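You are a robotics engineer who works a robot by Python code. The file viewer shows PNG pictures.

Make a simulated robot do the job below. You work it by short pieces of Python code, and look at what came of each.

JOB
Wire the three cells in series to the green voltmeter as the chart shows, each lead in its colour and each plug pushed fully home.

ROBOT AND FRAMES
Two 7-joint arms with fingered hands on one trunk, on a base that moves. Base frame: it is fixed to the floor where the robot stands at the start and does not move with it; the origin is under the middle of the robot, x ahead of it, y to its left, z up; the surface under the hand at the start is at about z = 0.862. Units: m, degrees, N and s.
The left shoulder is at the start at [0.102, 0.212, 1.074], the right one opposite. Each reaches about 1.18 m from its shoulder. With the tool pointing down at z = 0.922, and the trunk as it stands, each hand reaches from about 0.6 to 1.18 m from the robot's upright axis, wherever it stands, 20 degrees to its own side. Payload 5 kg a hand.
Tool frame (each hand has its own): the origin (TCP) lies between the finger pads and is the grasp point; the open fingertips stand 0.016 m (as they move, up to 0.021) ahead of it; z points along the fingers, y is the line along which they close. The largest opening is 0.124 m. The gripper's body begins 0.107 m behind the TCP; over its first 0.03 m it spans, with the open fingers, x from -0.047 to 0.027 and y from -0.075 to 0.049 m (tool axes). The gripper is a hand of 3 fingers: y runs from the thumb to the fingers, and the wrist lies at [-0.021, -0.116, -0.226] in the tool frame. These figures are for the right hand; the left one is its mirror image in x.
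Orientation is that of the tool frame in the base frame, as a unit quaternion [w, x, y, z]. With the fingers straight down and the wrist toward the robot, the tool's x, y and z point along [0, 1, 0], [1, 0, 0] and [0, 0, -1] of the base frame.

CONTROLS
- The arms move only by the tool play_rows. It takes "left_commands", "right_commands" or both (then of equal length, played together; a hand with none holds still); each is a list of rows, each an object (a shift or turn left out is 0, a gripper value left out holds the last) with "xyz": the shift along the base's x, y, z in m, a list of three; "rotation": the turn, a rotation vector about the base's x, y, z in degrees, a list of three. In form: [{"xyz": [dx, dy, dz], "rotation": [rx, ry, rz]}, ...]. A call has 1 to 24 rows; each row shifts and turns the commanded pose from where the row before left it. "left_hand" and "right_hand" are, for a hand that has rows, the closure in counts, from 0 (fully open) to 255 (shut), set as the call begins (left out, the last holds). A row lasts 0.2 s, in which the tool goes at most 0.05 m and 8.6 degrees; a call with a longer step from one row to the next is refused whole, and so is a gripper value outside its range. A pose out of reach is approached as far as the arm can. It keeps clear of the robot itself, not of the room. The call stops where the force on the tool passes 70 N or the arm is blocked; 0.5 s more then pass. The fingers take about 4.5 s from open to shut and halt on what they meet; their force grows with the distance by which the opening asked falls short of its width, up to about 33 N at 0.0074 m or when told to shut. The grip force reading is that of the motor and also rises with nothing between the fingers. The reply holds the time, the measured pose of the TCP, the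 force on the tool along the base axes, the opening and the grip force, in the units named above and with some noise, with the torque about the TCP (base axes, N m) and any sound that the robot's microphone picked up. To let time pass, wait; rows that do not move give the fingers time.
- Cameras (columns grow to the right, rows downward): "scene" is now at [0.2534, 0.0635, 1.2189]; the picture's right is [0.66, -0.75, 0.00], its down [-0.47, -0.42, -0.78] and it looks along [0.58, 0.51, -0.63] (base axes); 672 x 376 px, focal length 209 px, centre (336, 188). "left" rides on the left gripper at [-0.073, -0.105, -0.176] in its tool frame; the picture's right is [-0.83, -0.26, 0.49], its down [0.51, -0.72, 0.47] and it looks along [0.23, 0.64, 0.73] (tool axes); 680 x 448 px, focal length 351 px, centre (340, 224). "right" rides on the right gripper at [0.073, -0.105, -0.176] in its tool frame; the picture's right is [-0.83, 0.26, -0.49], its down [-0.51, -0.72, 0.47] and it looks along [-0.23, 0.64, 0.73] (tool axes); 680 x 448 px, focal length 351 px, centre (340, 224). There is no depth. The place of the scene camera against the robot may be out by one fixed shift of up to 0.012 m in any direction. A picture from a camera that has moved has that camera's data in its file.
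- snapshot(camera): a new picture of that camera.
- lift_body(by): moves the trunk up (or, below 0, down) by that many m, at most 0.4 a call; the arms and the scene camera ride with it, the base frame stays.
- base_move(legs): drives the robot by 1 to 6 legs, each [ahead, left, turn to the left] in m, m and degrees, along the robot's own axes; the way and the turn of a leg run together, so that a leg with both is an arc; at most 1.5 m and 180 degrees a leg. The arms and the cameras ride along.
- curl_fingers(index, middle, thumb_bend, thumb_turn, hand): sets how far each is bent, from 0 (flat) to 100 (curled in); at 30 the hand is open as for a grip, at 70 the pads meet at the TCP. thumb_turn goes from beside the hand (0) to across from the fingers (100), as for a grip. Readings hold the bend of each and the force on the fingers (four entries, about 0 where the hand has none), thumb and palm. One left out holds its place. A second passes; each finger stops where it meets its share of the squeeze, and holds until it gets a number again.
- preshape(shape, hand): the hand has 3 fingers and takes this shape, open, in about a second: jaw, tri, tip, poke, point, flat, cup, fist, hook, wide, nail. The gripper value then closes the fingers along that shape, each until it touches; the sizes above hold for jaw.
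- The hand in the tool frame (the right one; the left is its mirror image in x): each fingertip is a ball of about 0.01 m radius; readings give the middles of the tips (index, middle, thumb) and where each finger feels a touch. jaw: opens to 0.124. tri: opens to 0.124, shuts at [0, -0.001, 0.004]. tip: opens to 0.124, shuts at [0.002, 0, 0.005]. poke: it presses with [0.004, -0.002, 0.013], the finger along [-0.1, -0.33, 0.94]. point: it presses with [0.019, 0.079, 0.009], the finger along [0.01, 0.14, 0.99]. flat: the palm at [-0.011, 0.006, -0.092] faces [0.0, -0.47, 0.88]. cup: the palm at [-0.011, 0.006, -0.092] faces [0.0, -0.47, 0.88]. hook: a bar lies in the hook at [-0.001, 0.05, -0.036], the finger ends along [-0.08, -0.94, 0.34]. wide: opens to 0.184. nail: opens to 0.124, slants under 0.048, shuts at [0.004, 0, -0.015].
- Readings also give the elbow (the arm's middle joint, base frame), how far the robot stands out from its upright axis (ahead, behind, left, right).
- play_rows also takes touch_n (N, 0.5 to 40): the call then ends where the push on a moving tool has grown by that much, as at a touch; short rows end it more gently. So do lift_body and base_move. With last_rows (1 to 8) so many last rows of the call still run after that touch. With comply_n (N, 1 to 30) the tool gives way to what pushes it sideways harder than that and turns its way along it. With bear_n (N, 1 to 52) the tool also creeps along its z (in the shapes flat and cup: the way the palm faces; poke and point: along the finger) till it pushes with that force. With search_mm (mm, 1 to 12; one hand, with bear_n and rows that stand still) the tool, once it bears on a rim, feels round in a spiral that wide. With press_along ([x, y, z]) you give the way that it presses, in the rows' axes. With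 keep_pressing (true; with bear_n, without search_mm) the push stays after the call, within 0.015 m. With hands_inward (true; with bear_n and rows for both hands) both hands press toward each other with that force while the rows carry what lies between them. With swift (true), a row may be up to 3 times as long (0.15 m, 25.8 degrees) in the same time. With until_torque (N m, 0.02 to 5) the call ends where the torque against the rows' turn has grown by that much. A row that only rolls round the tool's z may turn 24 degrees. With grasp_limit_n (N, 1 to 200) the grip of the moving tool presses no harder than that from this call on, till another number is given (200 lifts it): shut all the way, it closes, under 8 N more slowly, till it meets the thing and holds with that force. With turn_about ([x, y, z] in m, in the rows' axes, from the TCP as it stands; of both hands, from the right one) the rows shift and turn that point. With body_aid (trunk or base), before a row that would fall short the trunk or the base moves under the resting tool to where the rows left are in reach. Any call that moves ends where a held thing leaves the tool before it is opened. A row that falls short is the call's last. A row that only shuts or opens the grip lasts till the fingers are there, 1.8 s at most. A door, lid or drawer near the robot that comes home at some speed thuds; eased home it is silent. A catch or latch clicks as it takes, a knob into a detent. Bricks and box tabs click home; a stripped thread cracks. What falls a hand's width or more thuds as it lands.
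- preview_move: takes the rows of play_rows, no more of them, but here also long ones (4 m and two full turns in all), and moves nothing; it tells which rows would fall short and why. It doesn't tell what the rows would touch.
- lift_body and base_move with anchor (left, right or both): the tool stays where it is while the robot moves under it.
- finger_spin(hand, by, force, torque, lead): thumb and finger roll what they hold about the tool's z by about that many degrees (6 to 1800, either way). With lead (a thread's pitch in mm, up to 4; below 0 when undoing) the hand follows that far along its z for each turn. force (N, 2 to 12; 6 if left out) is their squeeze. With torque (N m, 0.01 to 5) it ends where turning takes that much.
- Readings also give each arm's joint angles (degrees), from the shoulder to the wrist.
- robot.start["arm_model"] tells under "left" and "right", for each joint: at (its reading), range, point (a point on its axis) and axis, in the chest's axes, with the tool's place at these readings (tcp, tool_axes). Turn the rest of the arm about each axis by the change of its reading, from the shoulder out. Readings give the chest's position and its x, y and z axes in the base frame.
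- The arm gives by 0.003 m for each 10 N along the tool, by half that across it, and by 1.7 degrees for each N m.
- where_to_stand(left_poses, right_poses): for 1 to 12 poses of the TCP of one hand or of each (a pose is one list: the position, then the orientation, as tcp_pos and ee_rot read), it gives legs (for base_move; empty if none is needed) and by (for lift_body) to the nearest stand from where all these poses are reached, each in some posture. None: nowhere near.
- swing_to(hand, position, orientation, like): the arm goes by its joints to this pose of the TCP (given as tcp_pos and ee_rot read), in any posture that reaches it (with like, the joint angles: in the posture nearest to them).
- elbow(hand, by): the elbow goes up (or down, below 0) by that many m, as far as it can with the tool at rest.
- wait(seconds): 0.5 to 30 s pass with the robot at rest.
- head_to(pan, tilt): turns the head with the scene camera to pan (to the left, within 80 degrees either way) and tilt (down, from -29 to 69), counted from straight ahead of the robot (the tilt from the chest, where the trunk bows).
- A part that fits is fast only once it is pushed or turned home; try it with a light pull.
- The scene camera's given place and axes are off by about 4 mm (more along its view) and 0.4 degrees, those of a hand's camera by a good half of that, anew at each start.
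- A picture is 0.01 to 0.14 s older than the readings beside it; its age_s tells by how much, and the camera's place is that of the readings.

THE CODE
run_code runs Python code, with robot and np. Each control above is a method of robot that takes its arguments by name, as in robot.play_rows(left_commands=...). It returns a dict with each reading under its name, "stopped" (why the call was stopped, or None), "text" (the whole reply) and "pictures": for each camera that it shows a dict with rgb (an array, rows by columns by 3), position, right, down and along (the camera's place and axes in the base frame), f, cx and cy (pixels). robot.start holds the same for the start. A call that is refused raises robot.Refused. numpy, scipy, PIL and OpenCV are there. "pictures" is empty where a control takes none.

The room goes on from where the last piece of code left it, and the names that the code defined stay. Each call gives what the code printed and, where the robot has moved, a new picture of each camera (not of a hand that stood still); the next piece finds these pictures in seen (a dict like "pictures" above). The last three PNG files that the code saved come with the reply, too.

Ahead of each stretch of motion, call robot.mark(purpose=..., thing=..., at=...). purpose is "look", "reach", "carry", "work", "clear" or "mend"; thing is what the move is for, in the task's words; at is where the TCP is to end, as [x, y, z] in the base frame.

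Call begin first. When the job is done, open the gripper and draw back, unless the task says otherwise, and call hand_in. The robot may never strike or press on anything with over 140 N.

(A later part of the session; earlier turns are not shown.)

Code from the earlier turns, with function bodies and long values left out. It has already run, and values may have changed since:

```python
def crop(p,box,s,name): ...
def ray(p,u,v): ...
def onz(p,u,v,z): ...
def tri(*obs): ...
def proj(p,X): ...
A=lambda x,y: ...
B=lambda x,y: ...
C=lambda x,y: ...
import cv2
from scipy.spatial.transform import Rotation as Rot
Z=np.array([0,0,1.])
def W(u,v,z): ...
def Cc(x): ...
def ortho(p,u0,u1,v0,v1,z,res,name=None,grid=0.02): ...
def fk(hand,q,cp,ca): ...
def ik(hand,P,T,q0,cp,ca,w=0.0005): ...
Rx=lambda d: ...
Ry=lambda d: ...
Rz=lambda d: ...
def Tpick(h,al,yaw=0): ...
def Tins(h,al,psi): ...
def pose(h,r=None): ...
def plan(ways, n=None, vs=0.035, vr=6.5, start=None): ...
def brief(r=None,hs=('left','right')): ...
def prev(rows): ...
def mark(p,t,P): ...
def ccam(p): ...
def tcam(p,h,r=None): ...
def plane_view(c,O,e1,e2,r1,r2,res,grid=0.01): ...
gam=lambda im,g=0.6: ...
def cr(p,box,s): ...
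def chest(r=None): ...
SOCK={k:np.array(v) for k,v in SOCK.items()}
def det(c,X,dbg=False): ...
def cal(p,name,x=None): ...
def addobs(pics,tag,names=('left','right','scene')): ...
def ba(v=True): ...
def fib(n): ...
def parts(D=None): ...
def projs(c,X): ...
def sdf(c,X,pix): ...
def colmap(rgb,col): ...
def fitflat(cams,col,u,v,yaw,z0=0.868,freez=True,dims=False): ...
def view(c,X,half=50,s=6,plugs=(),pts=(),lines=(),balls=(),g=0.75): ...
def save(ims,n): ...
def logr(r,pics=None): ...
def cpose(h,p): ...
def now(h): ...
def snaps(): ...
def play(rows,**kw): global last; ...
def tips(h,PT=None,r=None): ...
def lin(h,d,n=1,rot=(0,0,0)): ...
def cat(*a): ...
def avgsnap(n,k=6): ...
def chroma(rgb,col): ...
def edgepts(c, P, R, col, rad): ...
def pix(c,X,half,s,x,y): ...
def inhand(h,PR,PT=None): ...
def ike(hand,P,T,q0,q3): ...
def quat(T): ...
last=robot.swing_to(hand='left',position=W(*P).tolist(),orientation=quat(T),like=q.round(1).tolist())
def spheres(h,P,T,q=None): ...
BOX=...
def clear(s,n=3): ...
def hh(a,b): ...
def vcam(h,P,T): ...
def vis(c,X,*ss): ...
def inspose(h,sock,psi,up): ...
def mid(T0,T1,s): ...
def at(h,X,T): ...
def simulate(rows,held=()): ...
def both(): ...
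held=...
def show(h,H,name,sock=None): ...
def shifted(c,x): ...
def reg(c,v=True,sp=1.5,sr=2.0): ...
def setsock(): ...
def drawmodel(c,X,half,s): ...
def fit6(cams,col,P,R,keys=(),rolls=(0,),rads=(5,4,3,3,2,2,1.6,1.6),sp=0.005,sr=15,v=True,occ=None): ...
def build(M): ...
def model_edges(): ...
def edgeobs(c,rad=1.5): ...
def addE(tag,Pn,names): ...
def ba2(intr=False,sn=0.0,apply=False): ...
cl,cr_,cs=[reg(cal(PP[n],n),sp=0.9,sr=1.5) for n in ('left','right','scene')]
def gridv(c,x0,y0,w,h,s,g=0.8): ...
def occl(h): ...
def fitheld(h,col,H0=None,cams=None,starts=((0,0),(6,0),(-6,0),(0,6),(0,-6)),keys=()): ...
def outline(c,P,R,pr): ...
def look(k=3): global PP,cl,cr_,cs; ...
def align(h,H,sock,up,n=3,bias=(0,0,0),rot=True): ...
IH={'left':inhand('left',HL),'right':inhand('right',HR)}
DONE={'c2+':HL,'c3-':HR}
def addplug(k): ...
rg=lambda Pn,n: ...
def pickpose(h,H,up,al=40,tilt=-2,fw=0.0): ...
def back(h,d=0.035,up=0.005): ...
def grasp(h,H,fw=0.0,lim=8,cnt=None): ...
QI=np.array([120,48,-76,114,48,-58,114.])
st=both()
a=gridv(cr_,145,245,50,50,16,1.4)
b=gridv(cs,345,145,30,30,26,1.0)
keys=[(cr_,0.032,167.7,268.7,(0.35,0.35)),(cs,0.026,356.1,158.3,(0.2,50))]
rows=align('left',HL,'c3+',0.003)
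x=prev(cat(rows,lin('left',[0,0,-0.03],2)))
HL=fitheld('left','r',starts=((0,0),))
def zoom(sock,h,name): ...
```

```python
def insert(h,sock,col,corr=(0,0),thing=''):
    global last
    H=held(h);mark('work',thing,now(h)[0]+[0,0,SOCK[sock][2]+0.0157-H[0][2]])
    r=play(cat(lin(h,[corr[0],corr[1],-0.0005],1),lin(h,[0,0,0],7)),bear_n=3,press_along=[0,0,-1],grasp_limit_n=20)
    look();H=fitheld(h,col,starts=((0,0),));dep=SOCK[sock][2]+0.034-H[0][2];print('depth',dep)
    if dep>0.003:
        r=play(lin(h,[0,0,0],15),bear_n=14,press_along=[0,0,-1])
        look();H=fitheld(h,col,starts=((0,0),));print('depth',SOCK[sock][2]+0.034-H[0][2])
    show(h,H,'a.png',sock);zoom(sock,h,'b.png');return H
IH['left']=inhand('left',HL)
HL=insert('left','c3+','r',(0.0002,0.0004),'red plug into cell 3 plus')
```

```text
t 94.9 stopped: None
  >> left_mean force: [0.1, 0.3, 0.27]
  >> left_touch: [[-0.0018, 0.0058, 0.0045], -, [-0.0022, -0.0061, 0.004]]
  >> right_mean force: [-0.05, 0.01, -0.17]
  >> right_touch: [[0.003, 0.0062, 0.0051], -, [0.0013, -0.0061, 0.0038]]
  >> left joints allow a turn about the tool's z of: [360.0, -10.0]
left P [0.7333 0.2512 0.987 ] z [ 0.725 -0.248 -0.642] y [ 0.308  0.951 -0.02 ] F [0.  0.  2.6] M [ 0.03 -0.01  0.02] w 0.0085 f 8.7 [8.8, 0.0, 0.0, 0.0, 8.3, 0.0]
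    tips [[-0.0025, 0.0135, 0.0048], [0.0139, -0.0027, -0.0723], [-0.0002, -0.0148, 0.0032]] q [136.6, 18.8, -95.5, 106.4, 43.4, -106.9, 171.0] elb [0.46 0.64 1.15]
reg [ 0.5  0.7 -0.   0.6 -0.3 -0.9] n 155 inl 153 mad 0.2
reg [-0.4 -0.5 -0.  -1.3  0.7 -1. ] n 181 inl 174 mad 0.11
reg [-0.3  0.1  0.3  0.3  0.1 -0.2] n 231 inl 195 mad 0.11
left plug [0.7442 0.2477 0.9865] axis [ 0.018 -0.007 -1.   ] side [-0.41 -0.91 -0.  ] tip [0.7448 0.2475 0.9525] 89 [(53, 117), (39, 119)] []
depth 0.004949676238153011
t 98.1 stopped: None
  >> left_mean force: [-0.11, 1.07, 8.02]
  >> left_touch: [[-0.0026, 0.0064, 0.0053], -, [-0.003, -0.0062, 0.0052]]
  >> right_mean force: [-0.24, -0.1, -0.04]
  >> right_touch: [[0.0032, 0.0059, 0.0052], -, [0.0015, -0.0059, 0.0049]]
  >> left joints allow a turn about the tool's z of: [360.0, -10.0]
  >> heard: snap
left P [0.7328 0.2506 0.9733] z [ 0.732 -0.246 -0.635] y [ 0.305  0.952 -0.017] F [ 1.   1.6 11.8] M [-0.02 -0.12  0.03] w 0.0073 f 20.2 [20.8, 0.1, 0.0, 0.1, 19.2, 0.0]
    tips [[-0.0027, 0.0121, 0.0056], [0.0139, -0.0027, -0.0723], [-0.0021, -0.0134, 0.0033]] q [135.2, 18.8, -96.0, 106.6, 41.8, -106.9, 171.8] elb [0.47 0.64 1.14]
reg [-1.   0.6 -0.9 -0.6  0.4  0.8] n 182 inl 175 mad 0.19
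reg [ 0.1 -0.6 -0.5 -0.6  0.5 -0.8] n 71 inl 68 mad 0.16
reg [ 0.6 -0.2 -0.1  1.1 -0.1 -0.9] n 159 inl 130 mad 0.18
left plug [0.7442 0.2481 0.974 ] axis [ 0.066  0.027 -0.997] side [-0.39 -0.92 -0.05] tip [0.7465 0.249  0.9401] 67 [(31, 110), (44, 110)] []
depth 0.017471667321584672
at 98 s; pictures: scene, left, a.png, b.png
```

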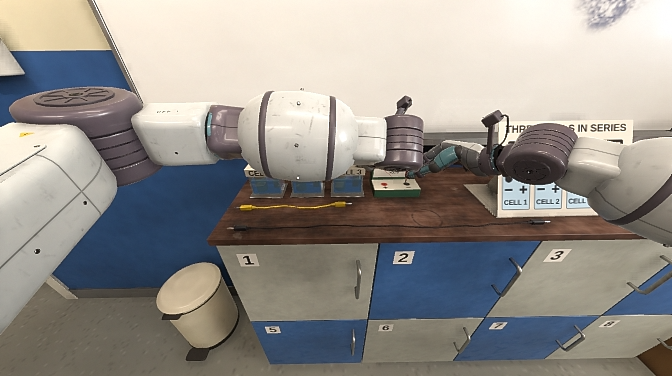

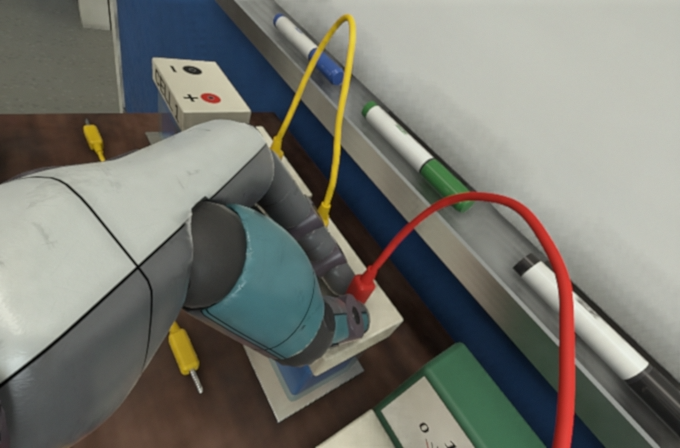

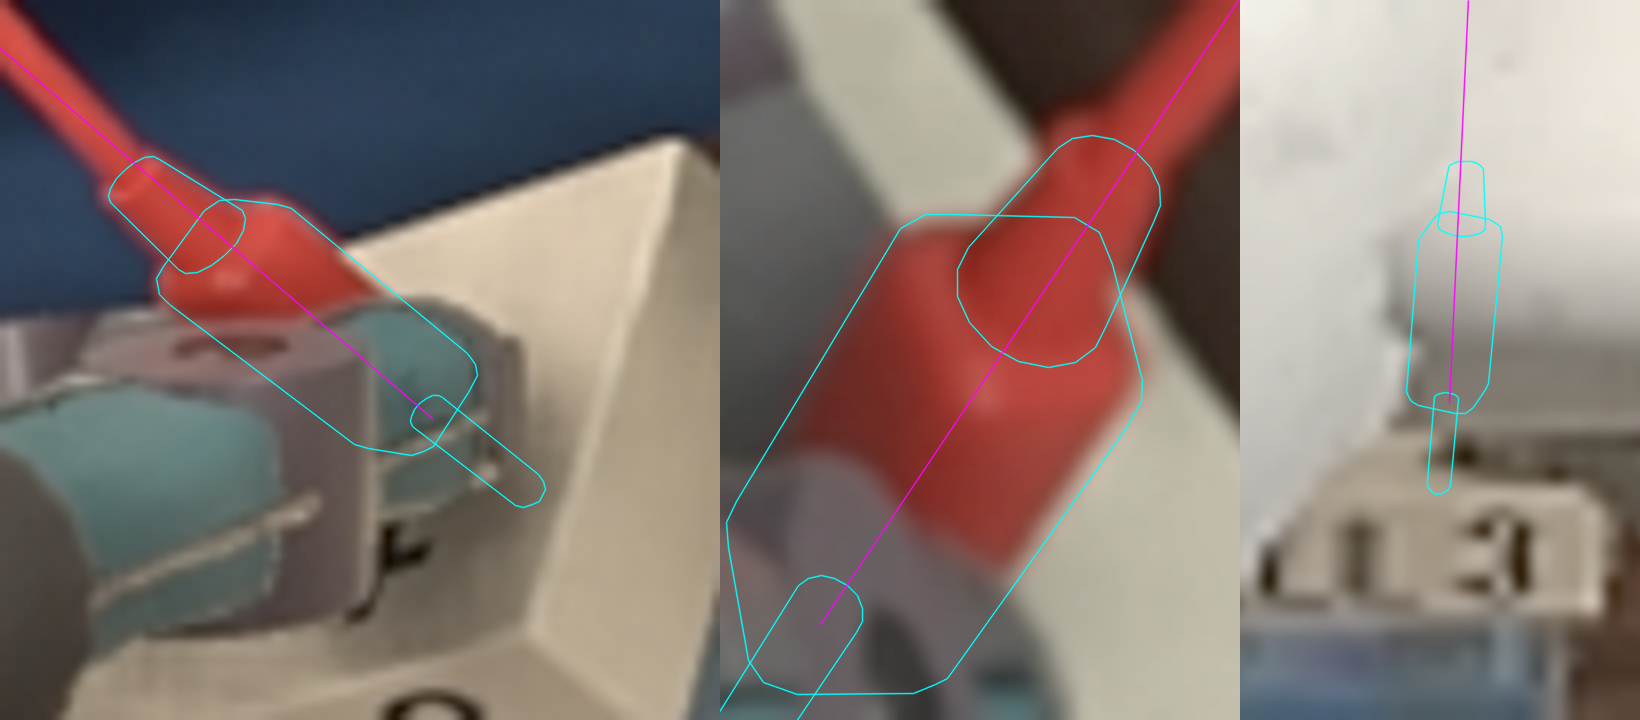

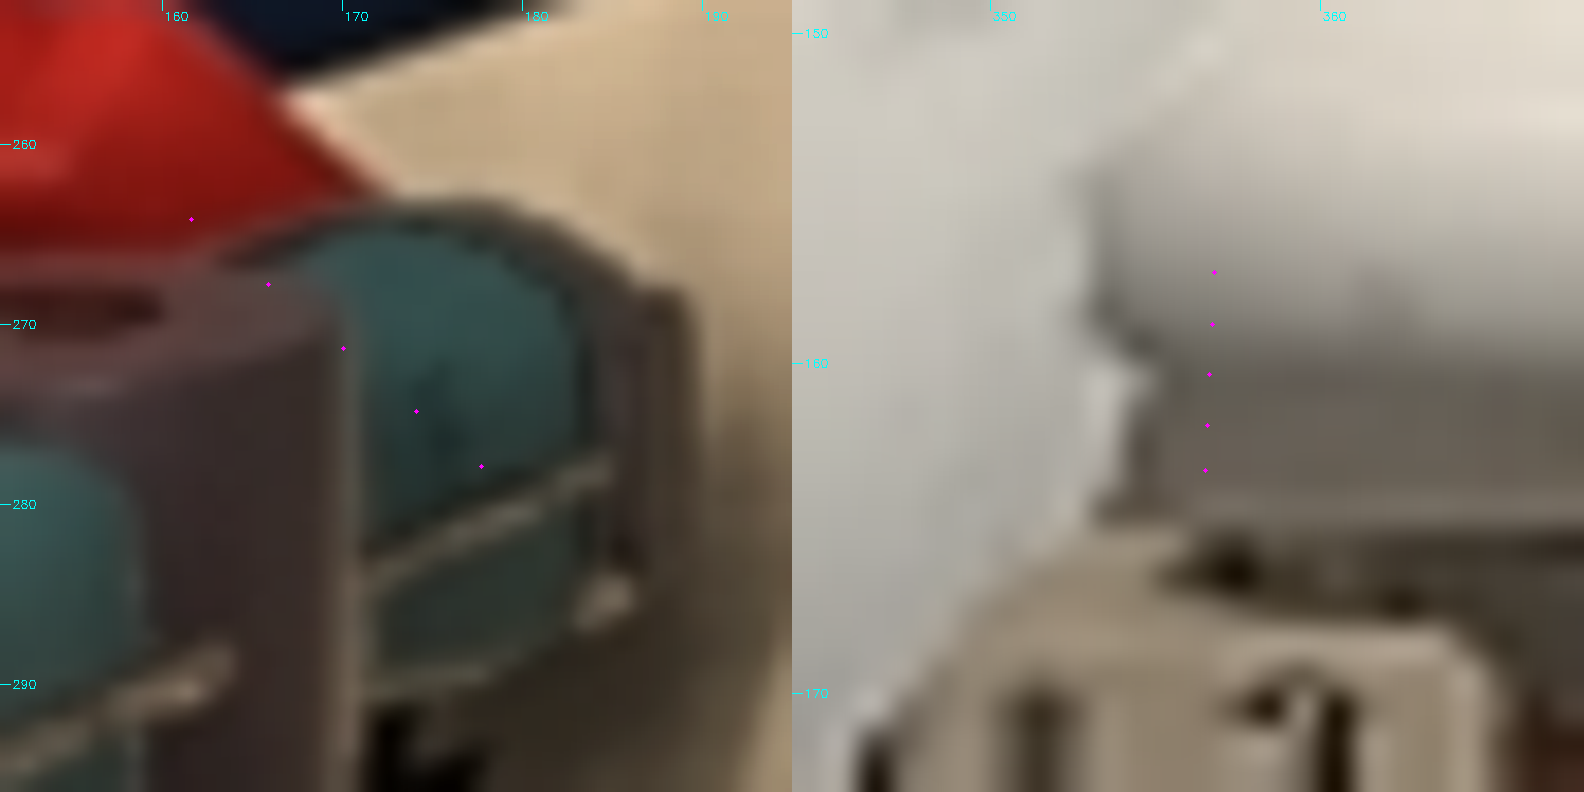

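```python
def pull(h):
    F=Cc(last[h+'_contact_force'])
    r=play(cat(lin(h,[F[0]*0.0003,F[1]*0.0003,0.0007*min(F[2],15)+0.0015],4),lin(h,[0,0,0],3)));return r
def seat(sock,col,R0=None,cams=None):
    X=SOCK[sock]+[0,0,0.0157]
    return fit6(cams or [cl,cr_],col,X,R0,rads=(3,2,2,1.6,1.6),sr=1.0)
def upright(R):
    a=R[:,0];ax=np.cross(a,-Z);return Rot.from_rotvec(ax/np.linalg.norm(ax)*np.arccos(-a[2])).as_matrix()@R
r=play(lin('left',[0,0,0],5),bear_n=15,press_along=[0,0,-1])
r=pull('left')
look();HL=seat('c3+','r',upright(HL[1]));DONE['c3+']=HL;addplug('c3+')
# where can the left hand wait and see the meter's plus?
b=inspose('right','v+',45,0.003);qr,e=ike('right',*b,QI,-75);sb=spheres('right',*b,qr);res=[]
for al in (-50,-30,-10):
  for yaw in (-20,0,20):
    for u in (0.6,0.64):
      for v in (0.3,0.36,0.42):
        for z in (0.92,0.96):
          a=at('left',[u,v,z],Tpick('left',al,yaw));sa=spheres('left',*a)
          d=hh(sa,sb)[0];c=clear(sa,1)[0];cam=vcam('left',*a);pv,vv=vis(cam,SOCK['v+']+[0,0,0.002],sa,sb)
          ray_=SOCK['v+']+np.outer(np.linspace(0.05,1,40),cam['position']-SOCK['v+']);dc=np.linalg.norm(ray_-np.clip(ray_,*BOX['c3']),axis=1).min()
          if d>0.03 and c[0]>0.01 and 30<pv[0]<600 and 60<pv[1]<410 and dc>0.008: res.append((vv,al,yaw,u,v,z,d,c[0],pv,round(dc,3),cam['position'].round(2).tolist()))
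res.sort(reverse=True)
for x in res[:40]: print(x)
```

```text
t 99.3 stopped: None
  >> left_mean force: [0.68, 1.29, 13.78]
  >> left_touch: [[-0.0033, 0.0064, 0.0053], -, [-0.0033, -0.0058, 0.0049]]
  >> right_mean force: [0.17, -0.15, 0.01]
  >> right_touch: [[0.0034, 0.0068, 0.0046], -, [0.0017, -0.0057, 0.0046]]
  >> left joints allow a turn about the tool's z of: [360.0, -10.0]
left P [0.7329 0.2507 0.9728] z [ 0.733 -0.248 -0.634] y [ 0.306  0.952 -0.019] F [ 0.   0.6 14.2] M [-0.   -0.06  0.02] w 0.0082 f 19.8 [21.3, 0.0, 0.0, 0.0, 19.6, 0.0]
    tips [[-0.0027, 0.0121, 0.0056], [0.0139, -0.0027, -0.0723], [-0.001, -0.0139, 0.0031]] q [135.1, 18.8, -95.9, 106.6, 41.6, -106.9, 171.8] elb [0.47 0.64 1.14]
t 101.2 stopped: None
  >> left_mean force: [1.17, 0.17, -1.69]
  >> left_touch: [[-0.0032, 0.0057, 0.005], -, [-0.0018, -0.0052, 0.0047]]
  >> right_mean force: [-0.37, -0.28, -0.29]
  >> right_touch: [[0.0035, 0.0057, 0.0045], -, [0.0017, -0.0059, 0.004]]
  >> left joints allow a turn about the tool's z of: [360.0, -10.0]
left P [0.7334 0.2494 0.9744] z [ 0.726 -0.247 -0.642] y [ 0.308  0.951 -0.018] F [ 0.3 -0.7 -1.3] M [-0.04  0.05 -0.03] w 0.0087 f 12.1 [9.1, 0.0, 0.1, 0.0, 9.3, 0.0]
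    tips [[-0.0031, 0.0121, 0.0051], [0.0139, -0.0027, -0.0723], [0.0009, -0.0129, 0.0035]] q [135.2, 18.8, -95.3, 106.5, 42.1, -107.1, 171.0] elb [0.47 0.64 1.14]
reg [ 0.4  0.8  0.6  0.2 -0.7  1.2] n 180 inl 177 mad 0.2
reg [-0.2  0.1 -0.1 -0.2  0.1  0.6] n 80 inl 69 mad 0.2
reg [ 1.2 -0.5 -0.4  2.1 -0.3 -1.7] n 168 inl 146 mad 0.2
plug [0.7437 0.2471 0.9739] axis [-0.002  0.002 -1.   ] side [-0.39 -0.92 -0.  ] tip [0.7436 0.2472 0.9399] 67 [(41, 117), (39, 112)] []
(0.018, -50, -20, 0.6, 0.42, 0.92, 0.237, 0.027, [434.0, 161.0], np.float64(0.013), [0.53, 0.54, 1.09])
(0.017, -50, 0, 0.64, 0.42, 0.92, 0.236, 0.015, [523.0, 232.0], np.float64(0.015), [0.54, 0.51, 1.09])
(0.017, -50, 0, 0.6, 0.42, 0.92, 0.241, 0.047, [503.0, 207.0], np.float64(0.02), [0.5, 0.51, 1.09])
(0.016, -50, -20, 0.6, 0.42, 0.96, 0.235, 0.049, [420.0, 185.0], np.float64(0.013), [0.53, 0.54, 1.13])
(0.016, -50, -20, 0.6, 0.36, 0.92, 0.179, 0.028, [403.0, 166.0], np.float64(0.018), [0.53, 0.48, 1.09])
(0.015, -30, -20, 0.64, 0.42, 0.92, 0.229, 0.016, [490.0, 128.0], np.float64(0.015), [0.55, 0.48, 1.11])
(0.015, -30, -20, 0.6, 0.42, 0.92, 0.232, 0.046, [462.0, 112.0], np.float64(0.021), [0.51, 0.48, 1.11])
(0.015, -50, 20, 0.64, 0.42, 0.92, 0.237, 0.031, [592.0, 303.0], np.float64(0.022), [0.51, 0.47, 1.09])
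(0.015, -50, 20, 0.6, 0.42, 0.92, 0.246, 0.047, [574.0, 272.0], np.float64(0.027), [0.47, 0.47, 1.09])
(0.015, -50, 0, 0.64, 0.42, 0.96, 0.234, 0.036, [501.0, 254.0], np.float64(0.015), [0.54, 0.51, 1.13])
(0.015, -50, 0, 0.64, 0.36, 0.92, 0.177, 0.016, [484.0, 230.0], np.float64(0.02), [0.54, 0.45, 1.09])
(0.015, -50, 0, 0.6, 0.42, 0.96, 0.239, 0.067, [484.0, 230.0], np.float64(0.02), [0.5, 0.51, 1.13])
(0.015, -50, 0, 0.6, 0.36, 0.92, 0.184, 0.047, [465.0, 204.0], np.float64(0.026), [0.5, 0.45, 1.09])
(0.014, -30, 0, 0.64, 0.42, 0.92, 0.236, 0.018, [581.0, 167.0], np.float64(0.021), [0.54, 0.45, 1.11])
(0.014, -30, 0, 0.6, 0.42, 0.92, 0.241, 0.048, [553.0, 143.0], np.float64(0.026), [0.5, 0.45, 1.11])
(0.014, -50, -20, 0.64, 0.36, 0.96, 0.169, 0.024, [410.0, 213.0], np.float64(0.011), [0.57, 0.48, 1.13])
(0.014, -50, -20, 0.6, 0.36, 0.96, 0.177, 0.05, [389.0, 192.0], np.float64(0.018), [0.53, 0.48, 1.13])
(0.014, -50, -20, 0.6, 0.3, 0.92, 0.122, 0.028, [367.0, 173.0], np.float64(0.024), [0.53, 0.42, 1.09])
(0.013, -30, -20, 0.64, 0.42, 0.96, 0.229, 0.037, [480.0, 157.0], np.float64(0.015), [0.55, 0.48, 1.15])
(0.013, -30, -20, 0.6, 0.42, 0.96, 0.233, 0.069, [454.0, 141.0], np.float64(0.021), [0.51, 0.48, 1.15])
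(0.013, -50, 20, 0.64, 0.42, 0.96, 0.235, 0.042, [562.0, 324.0], np.float64(0.022), [0.51, 0.47, 1.13])
(0.013, -50, 20, 0.64, 0.36, 0.92, 0.179, 0.03, [539.0, 288.0], np.float64(0.029), [0.51, 0.41, 1.09])
(0.013, -50, 20, 0.6, 0.42, 0.96, 0.244, 0.078, [547.0, 293.0], np.float64(0.027), [0.47, 0.47, 1.13])
(0.013, -50, 20, 0.6, 0.36, 0.92, 0.189, 0.047, [526.0, 257.0], np.float64(0.034), [0.47, 0.41, 1.09])
(0.013, -50, 0, 0.64, 0.36, 0.96, 0.174, 0.036, [463.0, 254.0], np.float64(0.02), [0.54, 0.45, 1.13])
(0.013, -50, 0, 0.6, 0.36, 0.96, 0.181, 0.067, [447.0, 228.0], np.float64(0.026), [0.5, 0.45, 1.13])
(0.012, -30, -20, 0.64, 0.36, 0.92, 0.169, 0.015, [452.0, 147.0], np.float64(0.021), [0.55, 0.42, 1.11])
(0.012, -30, -20, 0.6, 0.36, 0.92, 0.173, 0.046, [424.0, 129.0], np.float64(0.027), [0.51, 0.42, 1.11])
(0.012, -50, 0, 0.64, 0.3, 0.92, 0.118, 0.016, [439.0, 228.0], np.float64(0.027), [0.54, 0.39, 1.09])
(0.012, -50, 0, 0.6, 0.3, 0.92, 0.128, 0.047, [422.0, 201.0], np.float64(0.033), [0.5, 0.39, 1.09])
(0.011, -30, 0, 0.64, 0.42, 0.96, 0.233, 0.038, [561.0, 197.0], np.float64(0.021), [0.54, 0.45, 1.15])
(0.011, -30, 0, 0.64, 0.36, 0.92, 0.177, 0.018, [525.0, 179.0], np.float64(0.028), [0.54, 0.39, 1.11])
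(0.011, -30, 0, 0.6, 0.42, 0.96, 0.239, 0.071, [537.0, 173.0], np.float64(0.026), [0.5, 0.45, 1.15])
(0.011, -30, 0, 0.6, 0.36, 0.92, 0.183, 0.048, [501.0, 153.0], np.float64(0.034), [0.5, 0.39, 1.11])
(0.011, -50, 20, 0.64, 0.36, 0.96, 0.176, 0.042, [512.0, 310.0], np.float64(0.029), [0.51, 0.41, 1.13])
(0.011, -50, 20, 0.6, 0.36, 0.96, 0.186, 0.078, [502.0, 279.0], np.float64(0.034), [0.47, 0.41, 1.13])
(0.011, -50, 20, 0.6, 0.3, 0.92, 0.133, 0.047, [474.0, 241.0], np.float64(0.041), [0.47, 0.35, 1.09])
(0.011, -50, -20, 0.64, 0.3, 0.96, 0.11, 0.018, [375.0, 224.0], np.float64(0.017), [0.57, 0.42, 1.13])
(0.011, -50, -20, 0.6, 0.3, 0.96, 0.12, 0.05, [354.0, 200.0], np.float64(0.024), [0.53, 0.42, 1.13])
(0.01, -10, -20, 0.64, 0.42, 0.96, 0.215, 0.04, [510.0, 94.0], np.float64(0.025), [0.53, 0.42, 1.15])
at 101 s; pictures: scene
```

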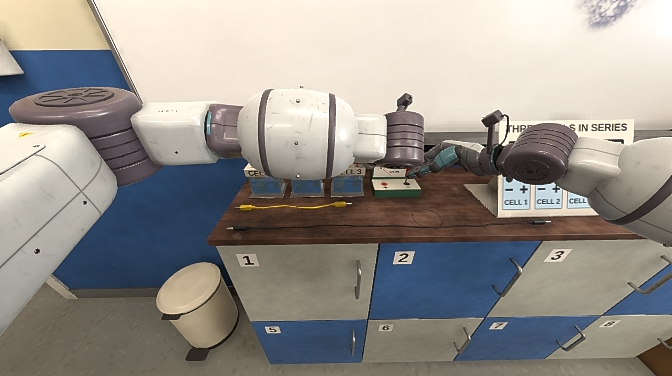

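```python
def release(hs,cnt=208):
    rows={}
    for h in hs: rows.update(lin(h,[0,0,-0.001],2))
    r=play(rows,**{h+'_hand':cnt for h in hs})
    for i in range(2):
        if min(r[h+'_grip_width'] for h in hs)<0.018: r=play({h:lin(h,[0,0,0],2)[h] for h in hs})
    assert min(r[h+'_grip_width'] for h in hs)>0.018
st=both();Tl=Tpick('left',-30,-15);b=inspose('right','v+',45,0.008)
rows=plan({'left':[back('left'),at('left',[0.66,0.30,1.01],mid(st['left'][1],Tl,0.45)),at('left',[0.62,0.36,0.975],Tl)],
           'right':[st['right'],((st['right'][0]+b[0])/2+[-0.005,0,0.006],mid(st['right'][1],b[1],0.6)),b]},start=st,vs=0.025,vr=7)
w=simulate(rows,('right',));x=prev(rows)
assert x['text'].startswith('every row') and w['hh'][0]>0.02
mark('clear','red plug in cell 3 plus',back('left')[0]);release(['left'])
mark('carry','red lead plug',b[0]);r=play(rows)
look(5);HR=fitheld('right','r');show('right',HR,'a.png','v+');zoom('v+','right','b.png');print(SOCK['v+']);IH['right']=inhand('right',HR);print(IH['right'])
HL=seat('c3+','r',HL[1])
```

```text
{('left', 'pc3+'): (-0.001, 0, 0), ('left', 'wc3+'): (0.004, 0, 0), ('left', 'pc3-'): (0.01, 1, 0), ('left', 'wc3-'): (0.013, 3, 0), ('left', 'c3'): (0.016, 11, 0), 'hh': (0.083, (21, 22), 0), ('right', 'm'): (0.009, 30, 15), ('right', 'mp'): (0.008, 1, 15)}
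16 rows: every row is in reach
left fingertips at the last pose, as now bent (base frame): [[0.471, 0.553, 0.978], [0.451, 0.604, 1.037], [0.445, 0.555, 0.978]]
right fingertips at the last pose, as now bent (base frame): [[0.641, 0.393, 0.933], [0.598, 0.337, 0.968], [0.615, 0.402, 0.933]]
t 102.9 stopped: None
  >> right_touch: [[0.003, 0.0056, 0.005], -, [0.0017, -0.0063, 0.0039]]
  >> left joints allow a turn about the tool's z of: [360.0, -10.0]
left P [0.7333 0.2511 0.9747] z [ 0.726 -0.247 -0.642] y [ 0.308  0.951 -0.018] F [-0.1  0.6 -1. ] M [-0.01  0.04 -0.02] w 0.0237 f 0.1 [0.0, 0.0, 0.0, 0.0, 0.1, 0.0]
    tips [[-0.0019, 0.0221, 0.0041], [0.0134, -0.004, -0.0583], [-0.0002, -0.0224, 0.0034]] q [135.1, 18.8, -95.3, 106.6, 42.0, -107.2, 171.1] elb [0.46 0.64 1.14]
t 106.5 stopped: None
  >> right_touch: [[0.0019, 0.0058, 0.0056], -, [0.0013, -0.0062, 0.0045]]
  >> left joints allow a turn about the tool's z of: [210.0, -160.0]
  >> right joints allow a turn about the tool's z of: [70.0, -360.0]
left P [0.6219 0.3652 0.9796] z [-0.129 -0.482 -0.867] y [ 0.965 -0.261  0.002] F [ 0.6 -0.  -0.3] M [ 0.03  0.01 -0.03] w 0.0237 f 0.1 [0.0, 0.0, 0.1, 0.1, 0.0, 0.0]
    tips [[-0.0019, 0.0221, 0.0041], [0.0132, -0.0039, -0.0568], [-0.0002, -0.0224, 0.0034]] q [141.5, 55.2, -96.1, 116.4, 87.5, -46.9, 61.3] elb [0.3  0.89 1.14]
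right P [0.723  0.1556 0.9338] z [ 0.558  0.571 -0.602] y [ 0.707 -0.707 -0.016] F [ 0.6 -0.3  0.5] M [-0.   -0.01 -0.03] w 0.0082 f 8.8 [7.5, 0.0, 0.0, 0.0, 7.5, 0.0]
    tips [[0.0027, 0.0128, 0.0047], [-0.0119, -0.0034, -0.0707], [0.0003, -0.0139, 0.0026]] q [113.4, 56.5, -76.5, 122.8, 29.5, -69.7, 136.8] elb [ 0.29 -0.28  1.01]
reg [-0.3  1.1 -0.9 -0.3  0.   1.7] n 191 inl 187 mad 0.1
reg [ 0.6 -0.3 -0.1 -0.2 -1.3  0.1] n 120 inl 82 mad 0.2
reg [-0.2  0.1  0.   0.2  0.4 -0.3] n 418 inl 389 mad 0.19
right plug [0.7309 0.1633 0.9319] axis [ 0.038  0.023 -0.999] side [ 0.63 -0.78  0.01] tip [0.7322 0.164  0.8979] 80 [(49, 80), (47, 116)] []
right plug [0.7309 0.1633 0.9318] axis [ 0.036  0.023 -0.999] side [ 0.63 -0.78  0.  ] tip [0.7321 0.1641 0.8978] 80 [(51, 80), (48, 116)] []
right plug [0.7309 0.1633 0.9317] axis [ 0.037  0.025 -0.999] side [ 0.62 -0.78  0.  ] tip [0.7321 0.1642 0.8978] 79 [(50, 79), (52, 116)] []
[0.7304 0.1603 0.8916]
(array([0.0061, 0.0009, 0.0096]), array([[-0.7709, -0.0445, -0.6355],
       [ 0.0281,  0.9942, -0.1037],
       [ 0.6364, -0.0978, -0.7651]]))
plug [0.7445 0.2478 0.9738] axis [ 0.003 -0.008 -1.   ] side [-0.39 -0.92  0.01] tip [0.7446 0.2476 0.9398] 121 [(33, 92), (104, 169)] []
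at 107 s; pictures: scene, right, left, a.png, b.png
```

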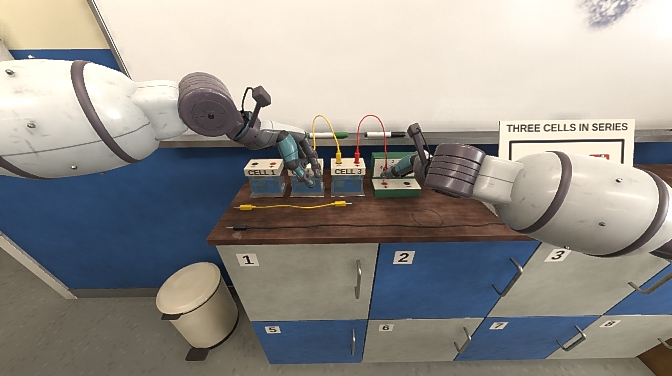

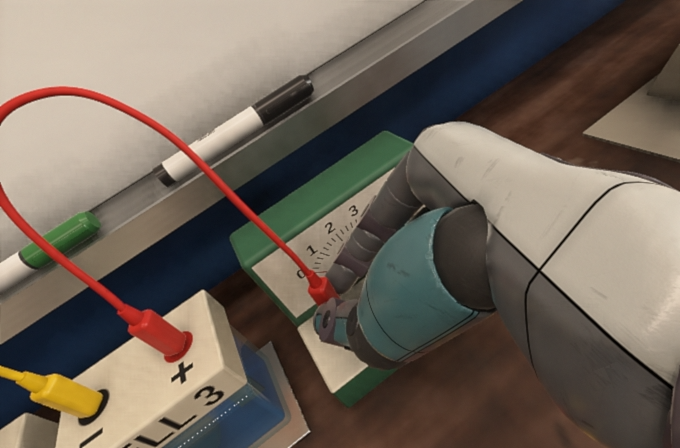

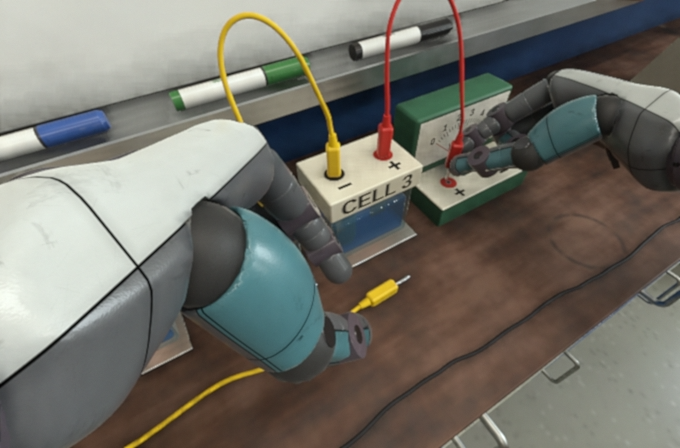

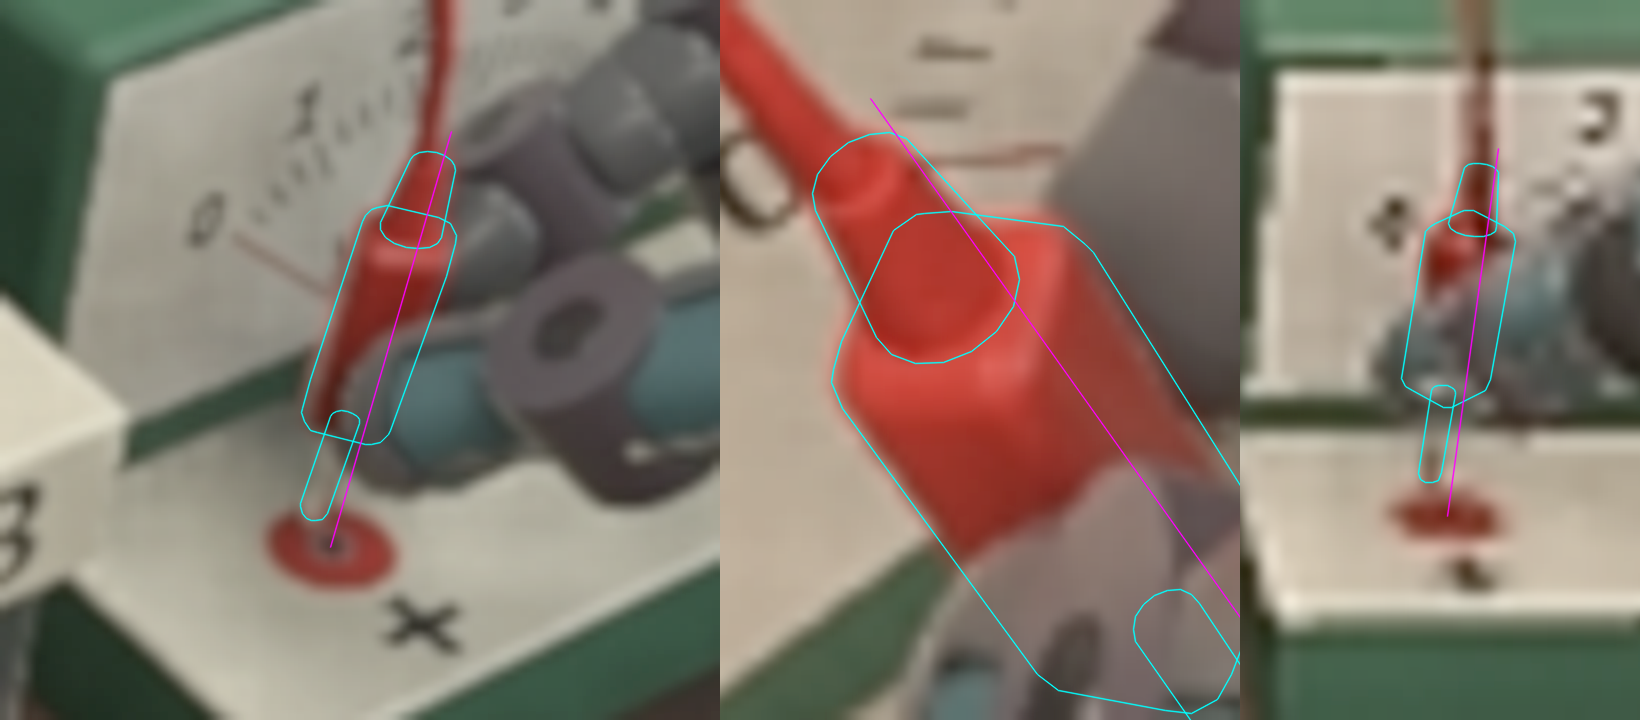

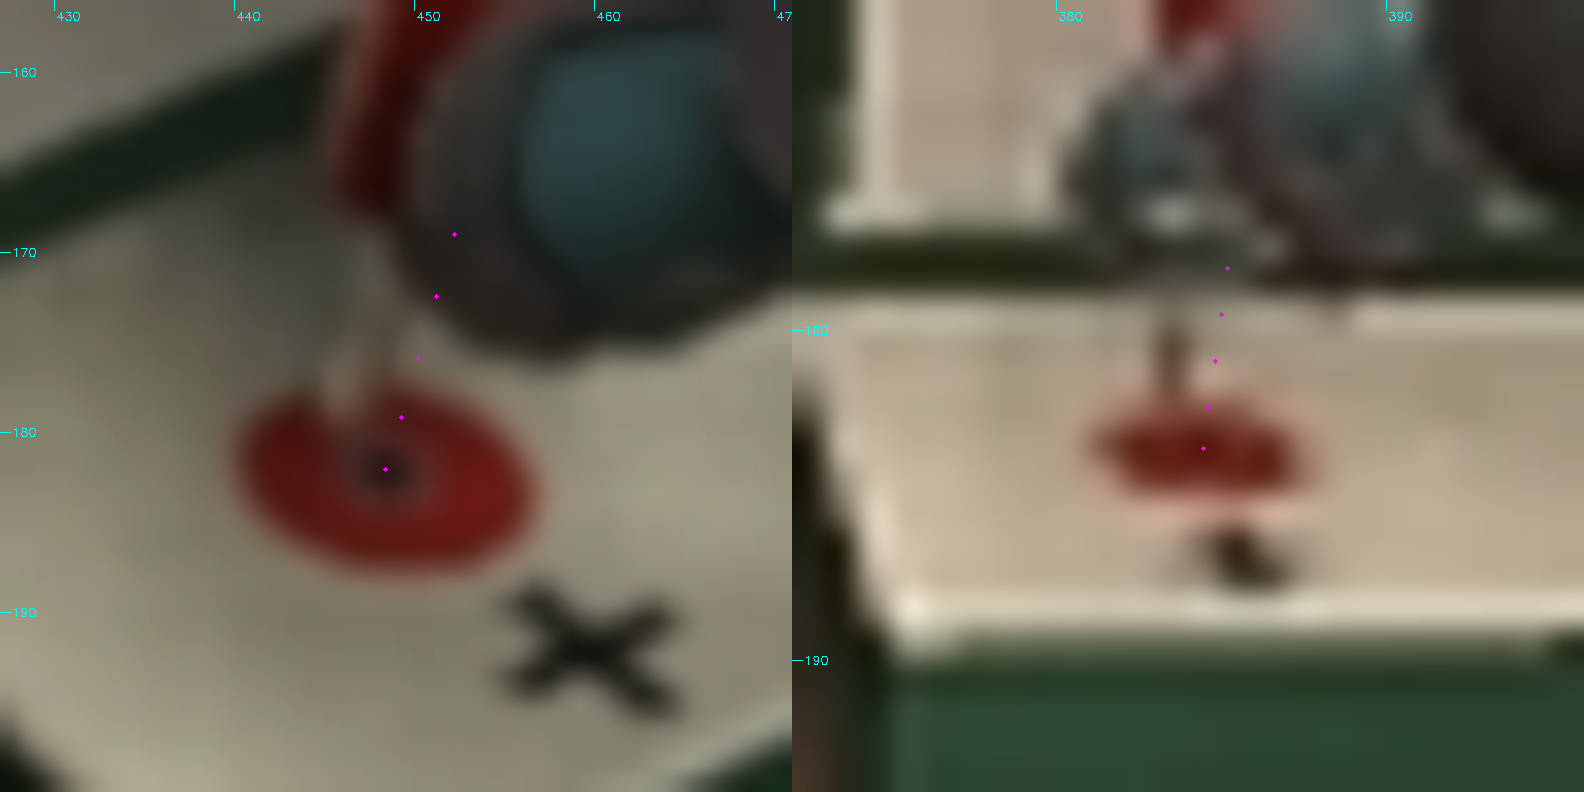

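```python
r=play(align('right',HR,'v+',0.003,n=2))
look(5);HR=fitheld('right','r',starts=((0,0),));show('right',HR,'a.png','v+');zoom('v+','right','b.png');print(SOCK['v+']);IH['right']=inhand('right',HR)
x=seat('c3+','r',HL[1]);x=seat('c3-','y',DONE['c3-'][1])
```

```text
right shift [-0.4 -2.9 -2.8] turn [-1.3  2.2  0. ]
t 107.3 stopped: None
  >> right_touch: [[0.0018, 0.0056, 0.0055], -, [0.0009, -0.0056, 0.0038]]
  >> right joints allow a turn about the tool's z of: [70.0, -360.0]
right P [0.7233 0.1521 0.9314] z [ 0.532  0.555 -0.639] y [ 0.705 -0.708 -0.029] F [ 0.3  0.3 -0.4] M [-0.04  0.01  0.06] w 0.0082 f 9.1 [7.6, 0.1, 0.1, 0.0, 7.5, 0.0]
    tips [[0.0027, 0.0128, 0.0047], [-0.0119, -0.0034, -0.0707], [0.0003, -0.0139, 0.0026]] q [114.8, 56.3, -77.3, 121.9, 32.5, -70.7, 134.7] elb [ 0.29 -0.28  1.02]
reg [-0.5  0.9 -0.9 -0.3 -0.2  2.8] n 202 inl 197 mad 0.1
reg [-0.6  0.3 -0.2  0.8 -1.  -0.5] n 115 inl 81 mad 0.24
reg [-0.1  0.1  0.3  0.1  0.2 -0.1] n 416 inl 385 mad 0.11
right plug [0.7315 0.1591 0.9288] axis [ 0.003  0.003 -1.   ] side [ 0.64 -0.77 -0.  ] tip [0.7316 0.1592 0.8948] 72 [(39, 78), (48, 113)] []
[0.7304 0.1603 0.8916]
plug [0.7445 0.2478 0.9739] axis [ 0.001 -0.009 -1.   ] side [-0.39 -0.92  0.01] tip [0.7446 0.2475 0.9399] 120 [(35, 92), (101, 172)] []
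plug [0.7442 0.3021 0.9737] axis [-0.005 -0.002 -1.   ] side [ 0.87 -0.49 -0.  ] tip [0.7441 0.302  0.9397] 213 [(79, 94), (177, 197)] []
at 107 s; pictures: scene, right, a.png, b.png
```

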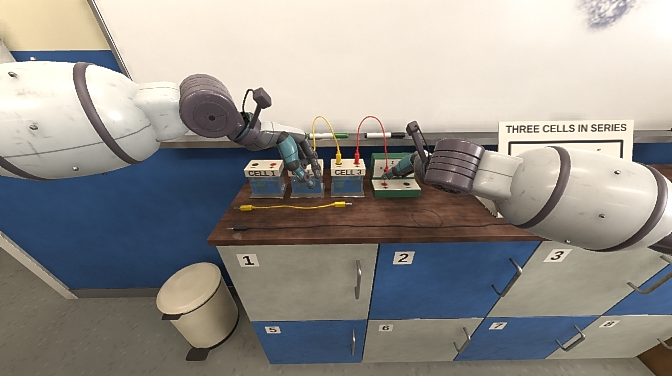

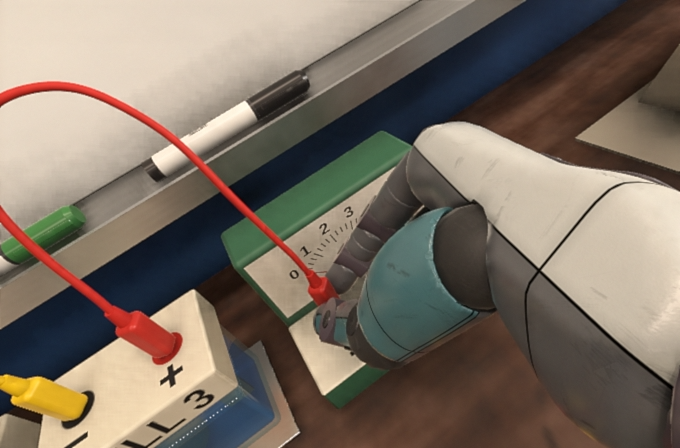

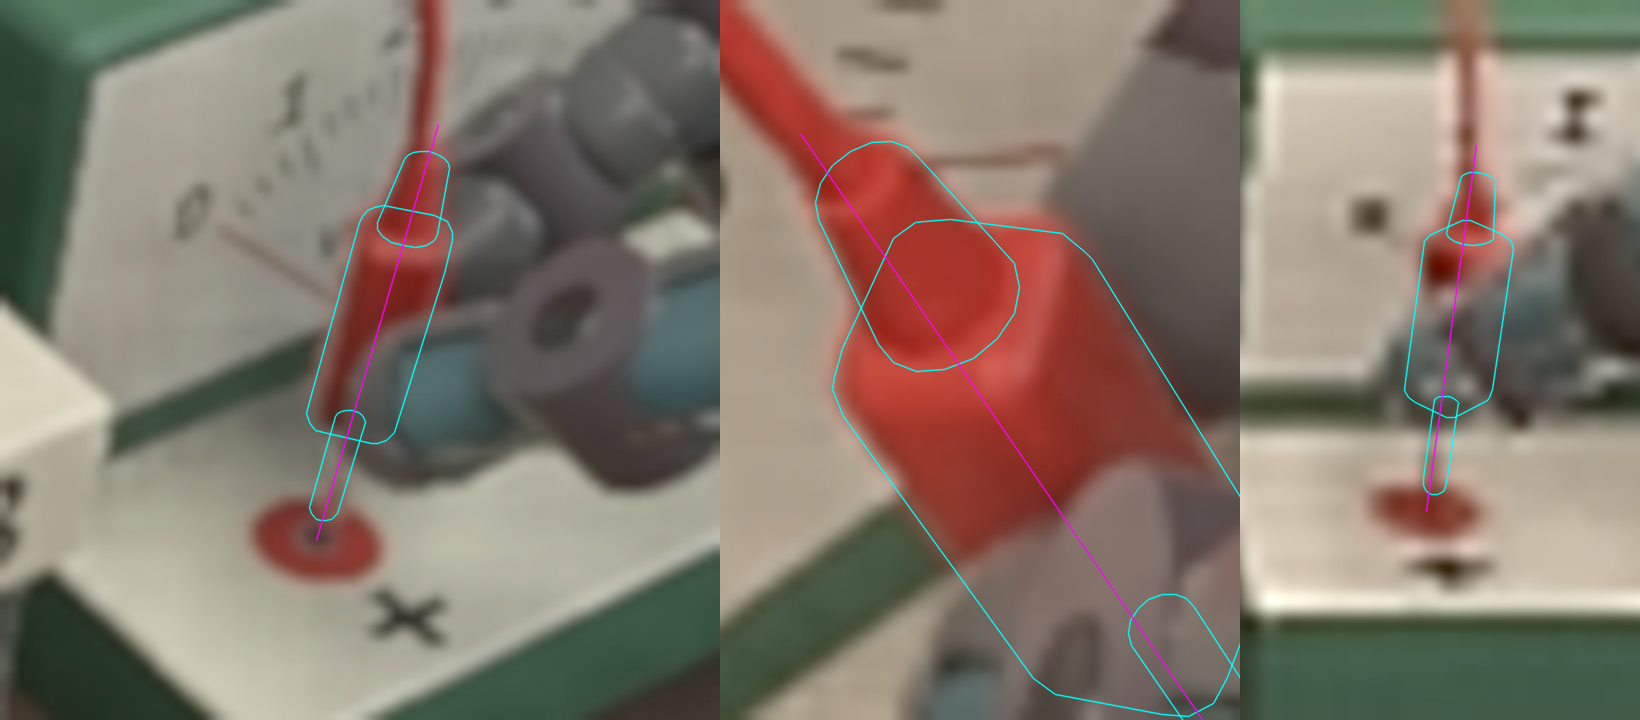

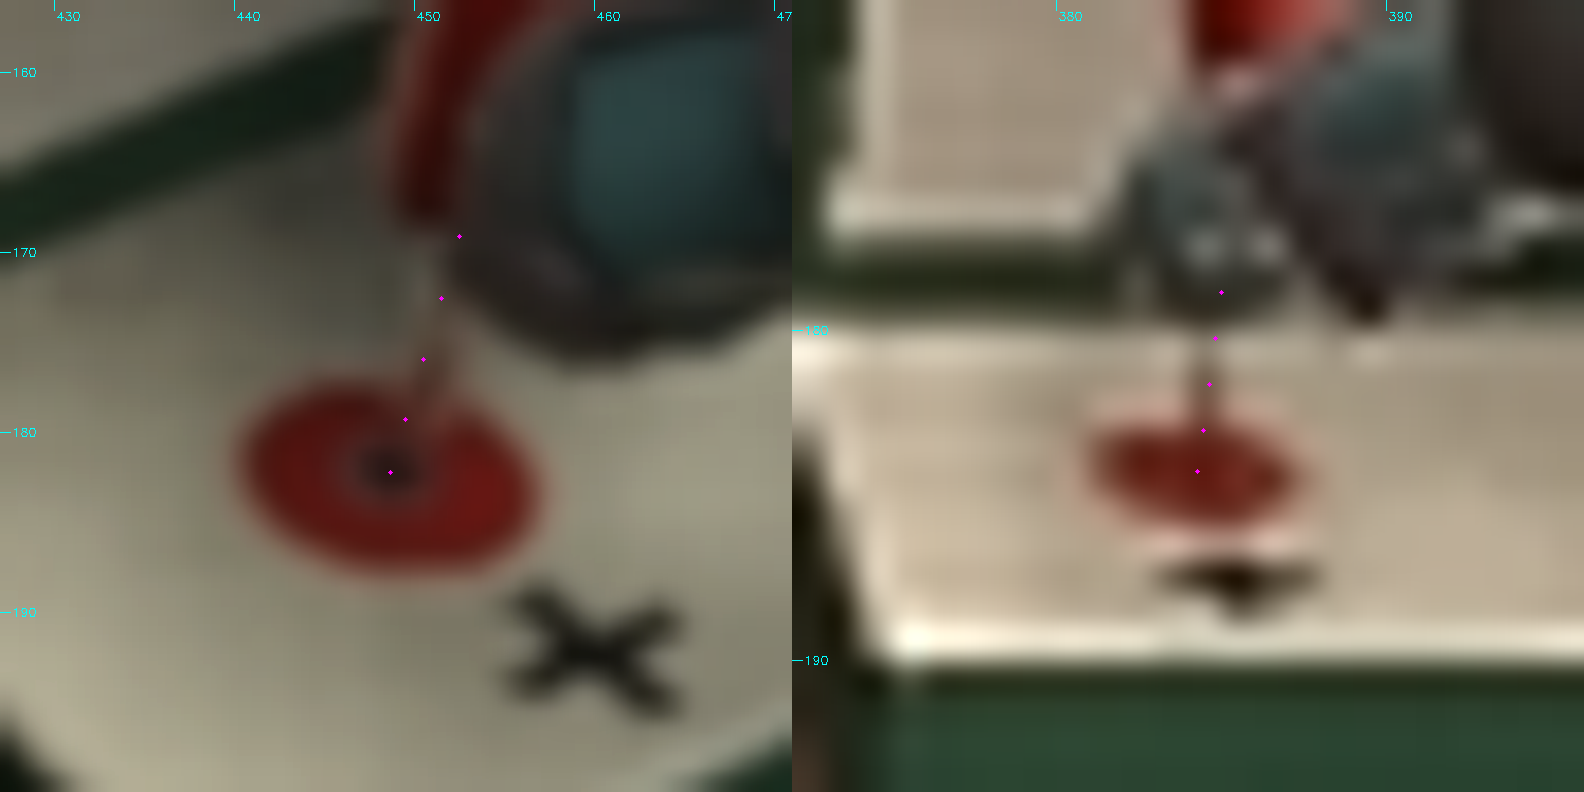

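```python
def insert(h,sock,col,corr=(0,0),thing='',fit=None):
    global last
    fit=fit or (lambda:fitheld(h,col,starts=((0,0),)))
    H=held(h);z0=H[0][2];p0=now(h)[0][2];mark('work',thing,now(h)[0]+[0,0,SOCK[sock][2]+0.0157-H[0][2]])
    r=play(cat(lin(h,[corr[0],corr[1],-0.0005],1),lin(h,[0,0,0],7)),bear_n=3,press_along=[0,0,-1],grasp_limit_n=20)
    look();H=fit();dep=SOCK[sock][2]+0.034-H[0][2];d2=SOCK[sock][2]+0.034-held(h)[0][2];print('depth',dep,d2);ok=False
    if min(dep,d2)>0.003 and H[1][2,0]<-0.996:
        r=play(lin(h,[0,0,0],18),bear_n=15,press_along=[0,0,-1]);ok='snap' in r['text'] and r[h+'_contact_force'][2]>13
        look();H=fit();print('depth',SOCK[sock][2]+0.034-H[0][2])
        if ok:
            pull(h);look();H=fit();print('depth after pull',SOCK[sock][2]+0.034-H[0][2]);DONE[sock]=(H[0],upright(H[1]));addplug(sock)
    show(h,H,'a.png',sock)
    if not ok: zoom(sock,h,'b.png')
    print('OK' if ok else 'NOT DONE');return H
HR=insert('right','v+','r',(-0.0004,0.0005),'red plug into voltmeter plus')
```

```text
t 109.2 stopped: None
  >> left_mean force: [0.05, -0.02, 0.06]
  >> right_mean force: [0.24, -0.23, 0.24]
  >> right_touch: [[0.0019, 0.0056, 0.005], -, [0.0003, -0.0066, 0.004]]
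  >> right joints allow a turn about the tool's z of: [70.0, -360.0]
right P [0.7222 0.1527 0.9209] z [ 0.532  0.554 -0.64 ] y [ 0.705 -0.709 -0.027] F [-0.3 -1.1  1.9] M [ 0.04 -0.03  0.  ] w 0.0083 f 8.8 [8.3, 0.1, 0.0, 0.0, 7.7, 0.0]
    tips [[0.0027, 0.0128, 0.0047], [-0.0119, -0.0034, -0.0707], [0.0003, -0.0139, 0.0026]] q [113.8, 56.3, -77.4, 121.9, 31.3, -70.4, 135.2] elb [ 0.29 -0.28  1.01]
reg [-0.2 -0.9 -0.8  0.   0.4  0.9] n 165 inl 159 mad 0.1
reg [ 0.2  0.2 -0.7 -1.1 -1.6  1.6] n 120 inl 84 mad 0.26
reg [-0.   0.   0.2  0.   0.3  0.1] n 410 inl 374 mad 0.11
right plug [0.7306 0.1599 0.9202] axis [ 0.006  0.025 -1.   ] side [ 0.72 -0.69 -0.01] tip [0.7308 0.1608 0.8863] 80 [(43, 76), (50, 115)] []
depth 0.005365790805852311 0.006317667329040377
t 113.0 stopped: None
  >> left_mean force: [0.05, 0.21, 0.05]
  >> right_mean force: [0.34, -0.62, 10.1]
  >> right_touch: [[0.0031, 0.0061, 0.0045], -, [0.003, -0.0058, 0.0045]]
  >> right joints allow a turn about the tool's z of: [80.0, -360.0]
  >> heard: snap
right P [0.7225 0.1506 0.9067] z [ 0.537  0.557 -0.634] y [ 0.706 -0.707 -0.023] F [-0.5 -1.  14.2] M [ 0.04 -0.04  0.  ] w 0.0088 f 19.6 [19.8, 0.0, 0.0, 0.0, 19.6, 0.0]
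    tips [[0.0034, 0.0117, 0.0054], [-0.0119, -0.0034, -0.0707], [0.0014, -0.0139, 0.0031]] q [111.7, 56.4, -77.4, 121.9, 29.0, -69.3, 135.9] elb [ 0.28 -0.28  1.01]
reg [-0.   0.6 -1.  -0.1  1.   1.3] n 129 inl 127 mad 0.09
reg [ 0.9  0.1  0.7 -0.2 -1.8 -0.8] n 123 inl 87 mad 0.19
reg [-0.6 -0.   0.5 -0.1  0.3  0.1] n 371 inl 330 mad 0.2
right plug [0.7307 0.1593 0.9077] axis [ 0.032  0.004 -0.999] side [ 0.64 -0.77  0.02] tip [0.7318 0.1594 0.8737] 80 [(43, 72), (56, 115)] []
depth 0.0179541512669259
t 114.5 stopped: None
  >> left_mean force: [-0.07, -0.15, 0.17]
  >> right_mean force: [-1.14, 1.21, -1.37]
  >> right_touch: [[0.0032, 0.0049, 0.0045], -, [0.0011, -0.0067, 0.005]]
  >> right joints allow a turn about the tool's z of: [70.0, -360.0]
right P [0.7234 0.1515 0.9095] z [ 0.529  0.558 -0.64 ] y [ 0.708 -0.706 -0.03 ] F [ 0.6  1.1 -2.3] M [ 0.02  0.   -0.03] w 0.0087 f 20.1 [17.5, 0.0, 0.0, 0.1, 17.8, 0.0]
    tips [[0.0039, 0.0125, 0.0053], [-0.0119, -0.0034, -0.0707], [0.0002, -0.0142, 0.0034]] q [111.9, 56.2, -76.9, 121.8, 30.1, -70.0, 135.3] elb [ 0.29 -0.28  1.  ]
reg [ 0.7  0.5 -0.7  0.3  0.2  1.1] n 129 inl 126 mad 0.1
reg [-0.2  0.8  0.2  0.5 -1.9 -0. ] n 122 inl 87 mad 0.2
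reg [ 0.1  0.1  0.1 -0.1  0.2  0. ] n 381 inl 331 mad 0.11
right plug [0.7299 0.1597 0.9083] axis [ 0.008 -0.015 -1.   ] side [ 0.65 -0.76  0.02] tip [0.7302 0.1592 0.8743] 74 [(39, 71), (46, 116)] []
depth after pull 0.017271835964608462
OK
at 115 s; pictures: scene, right, a.png
```

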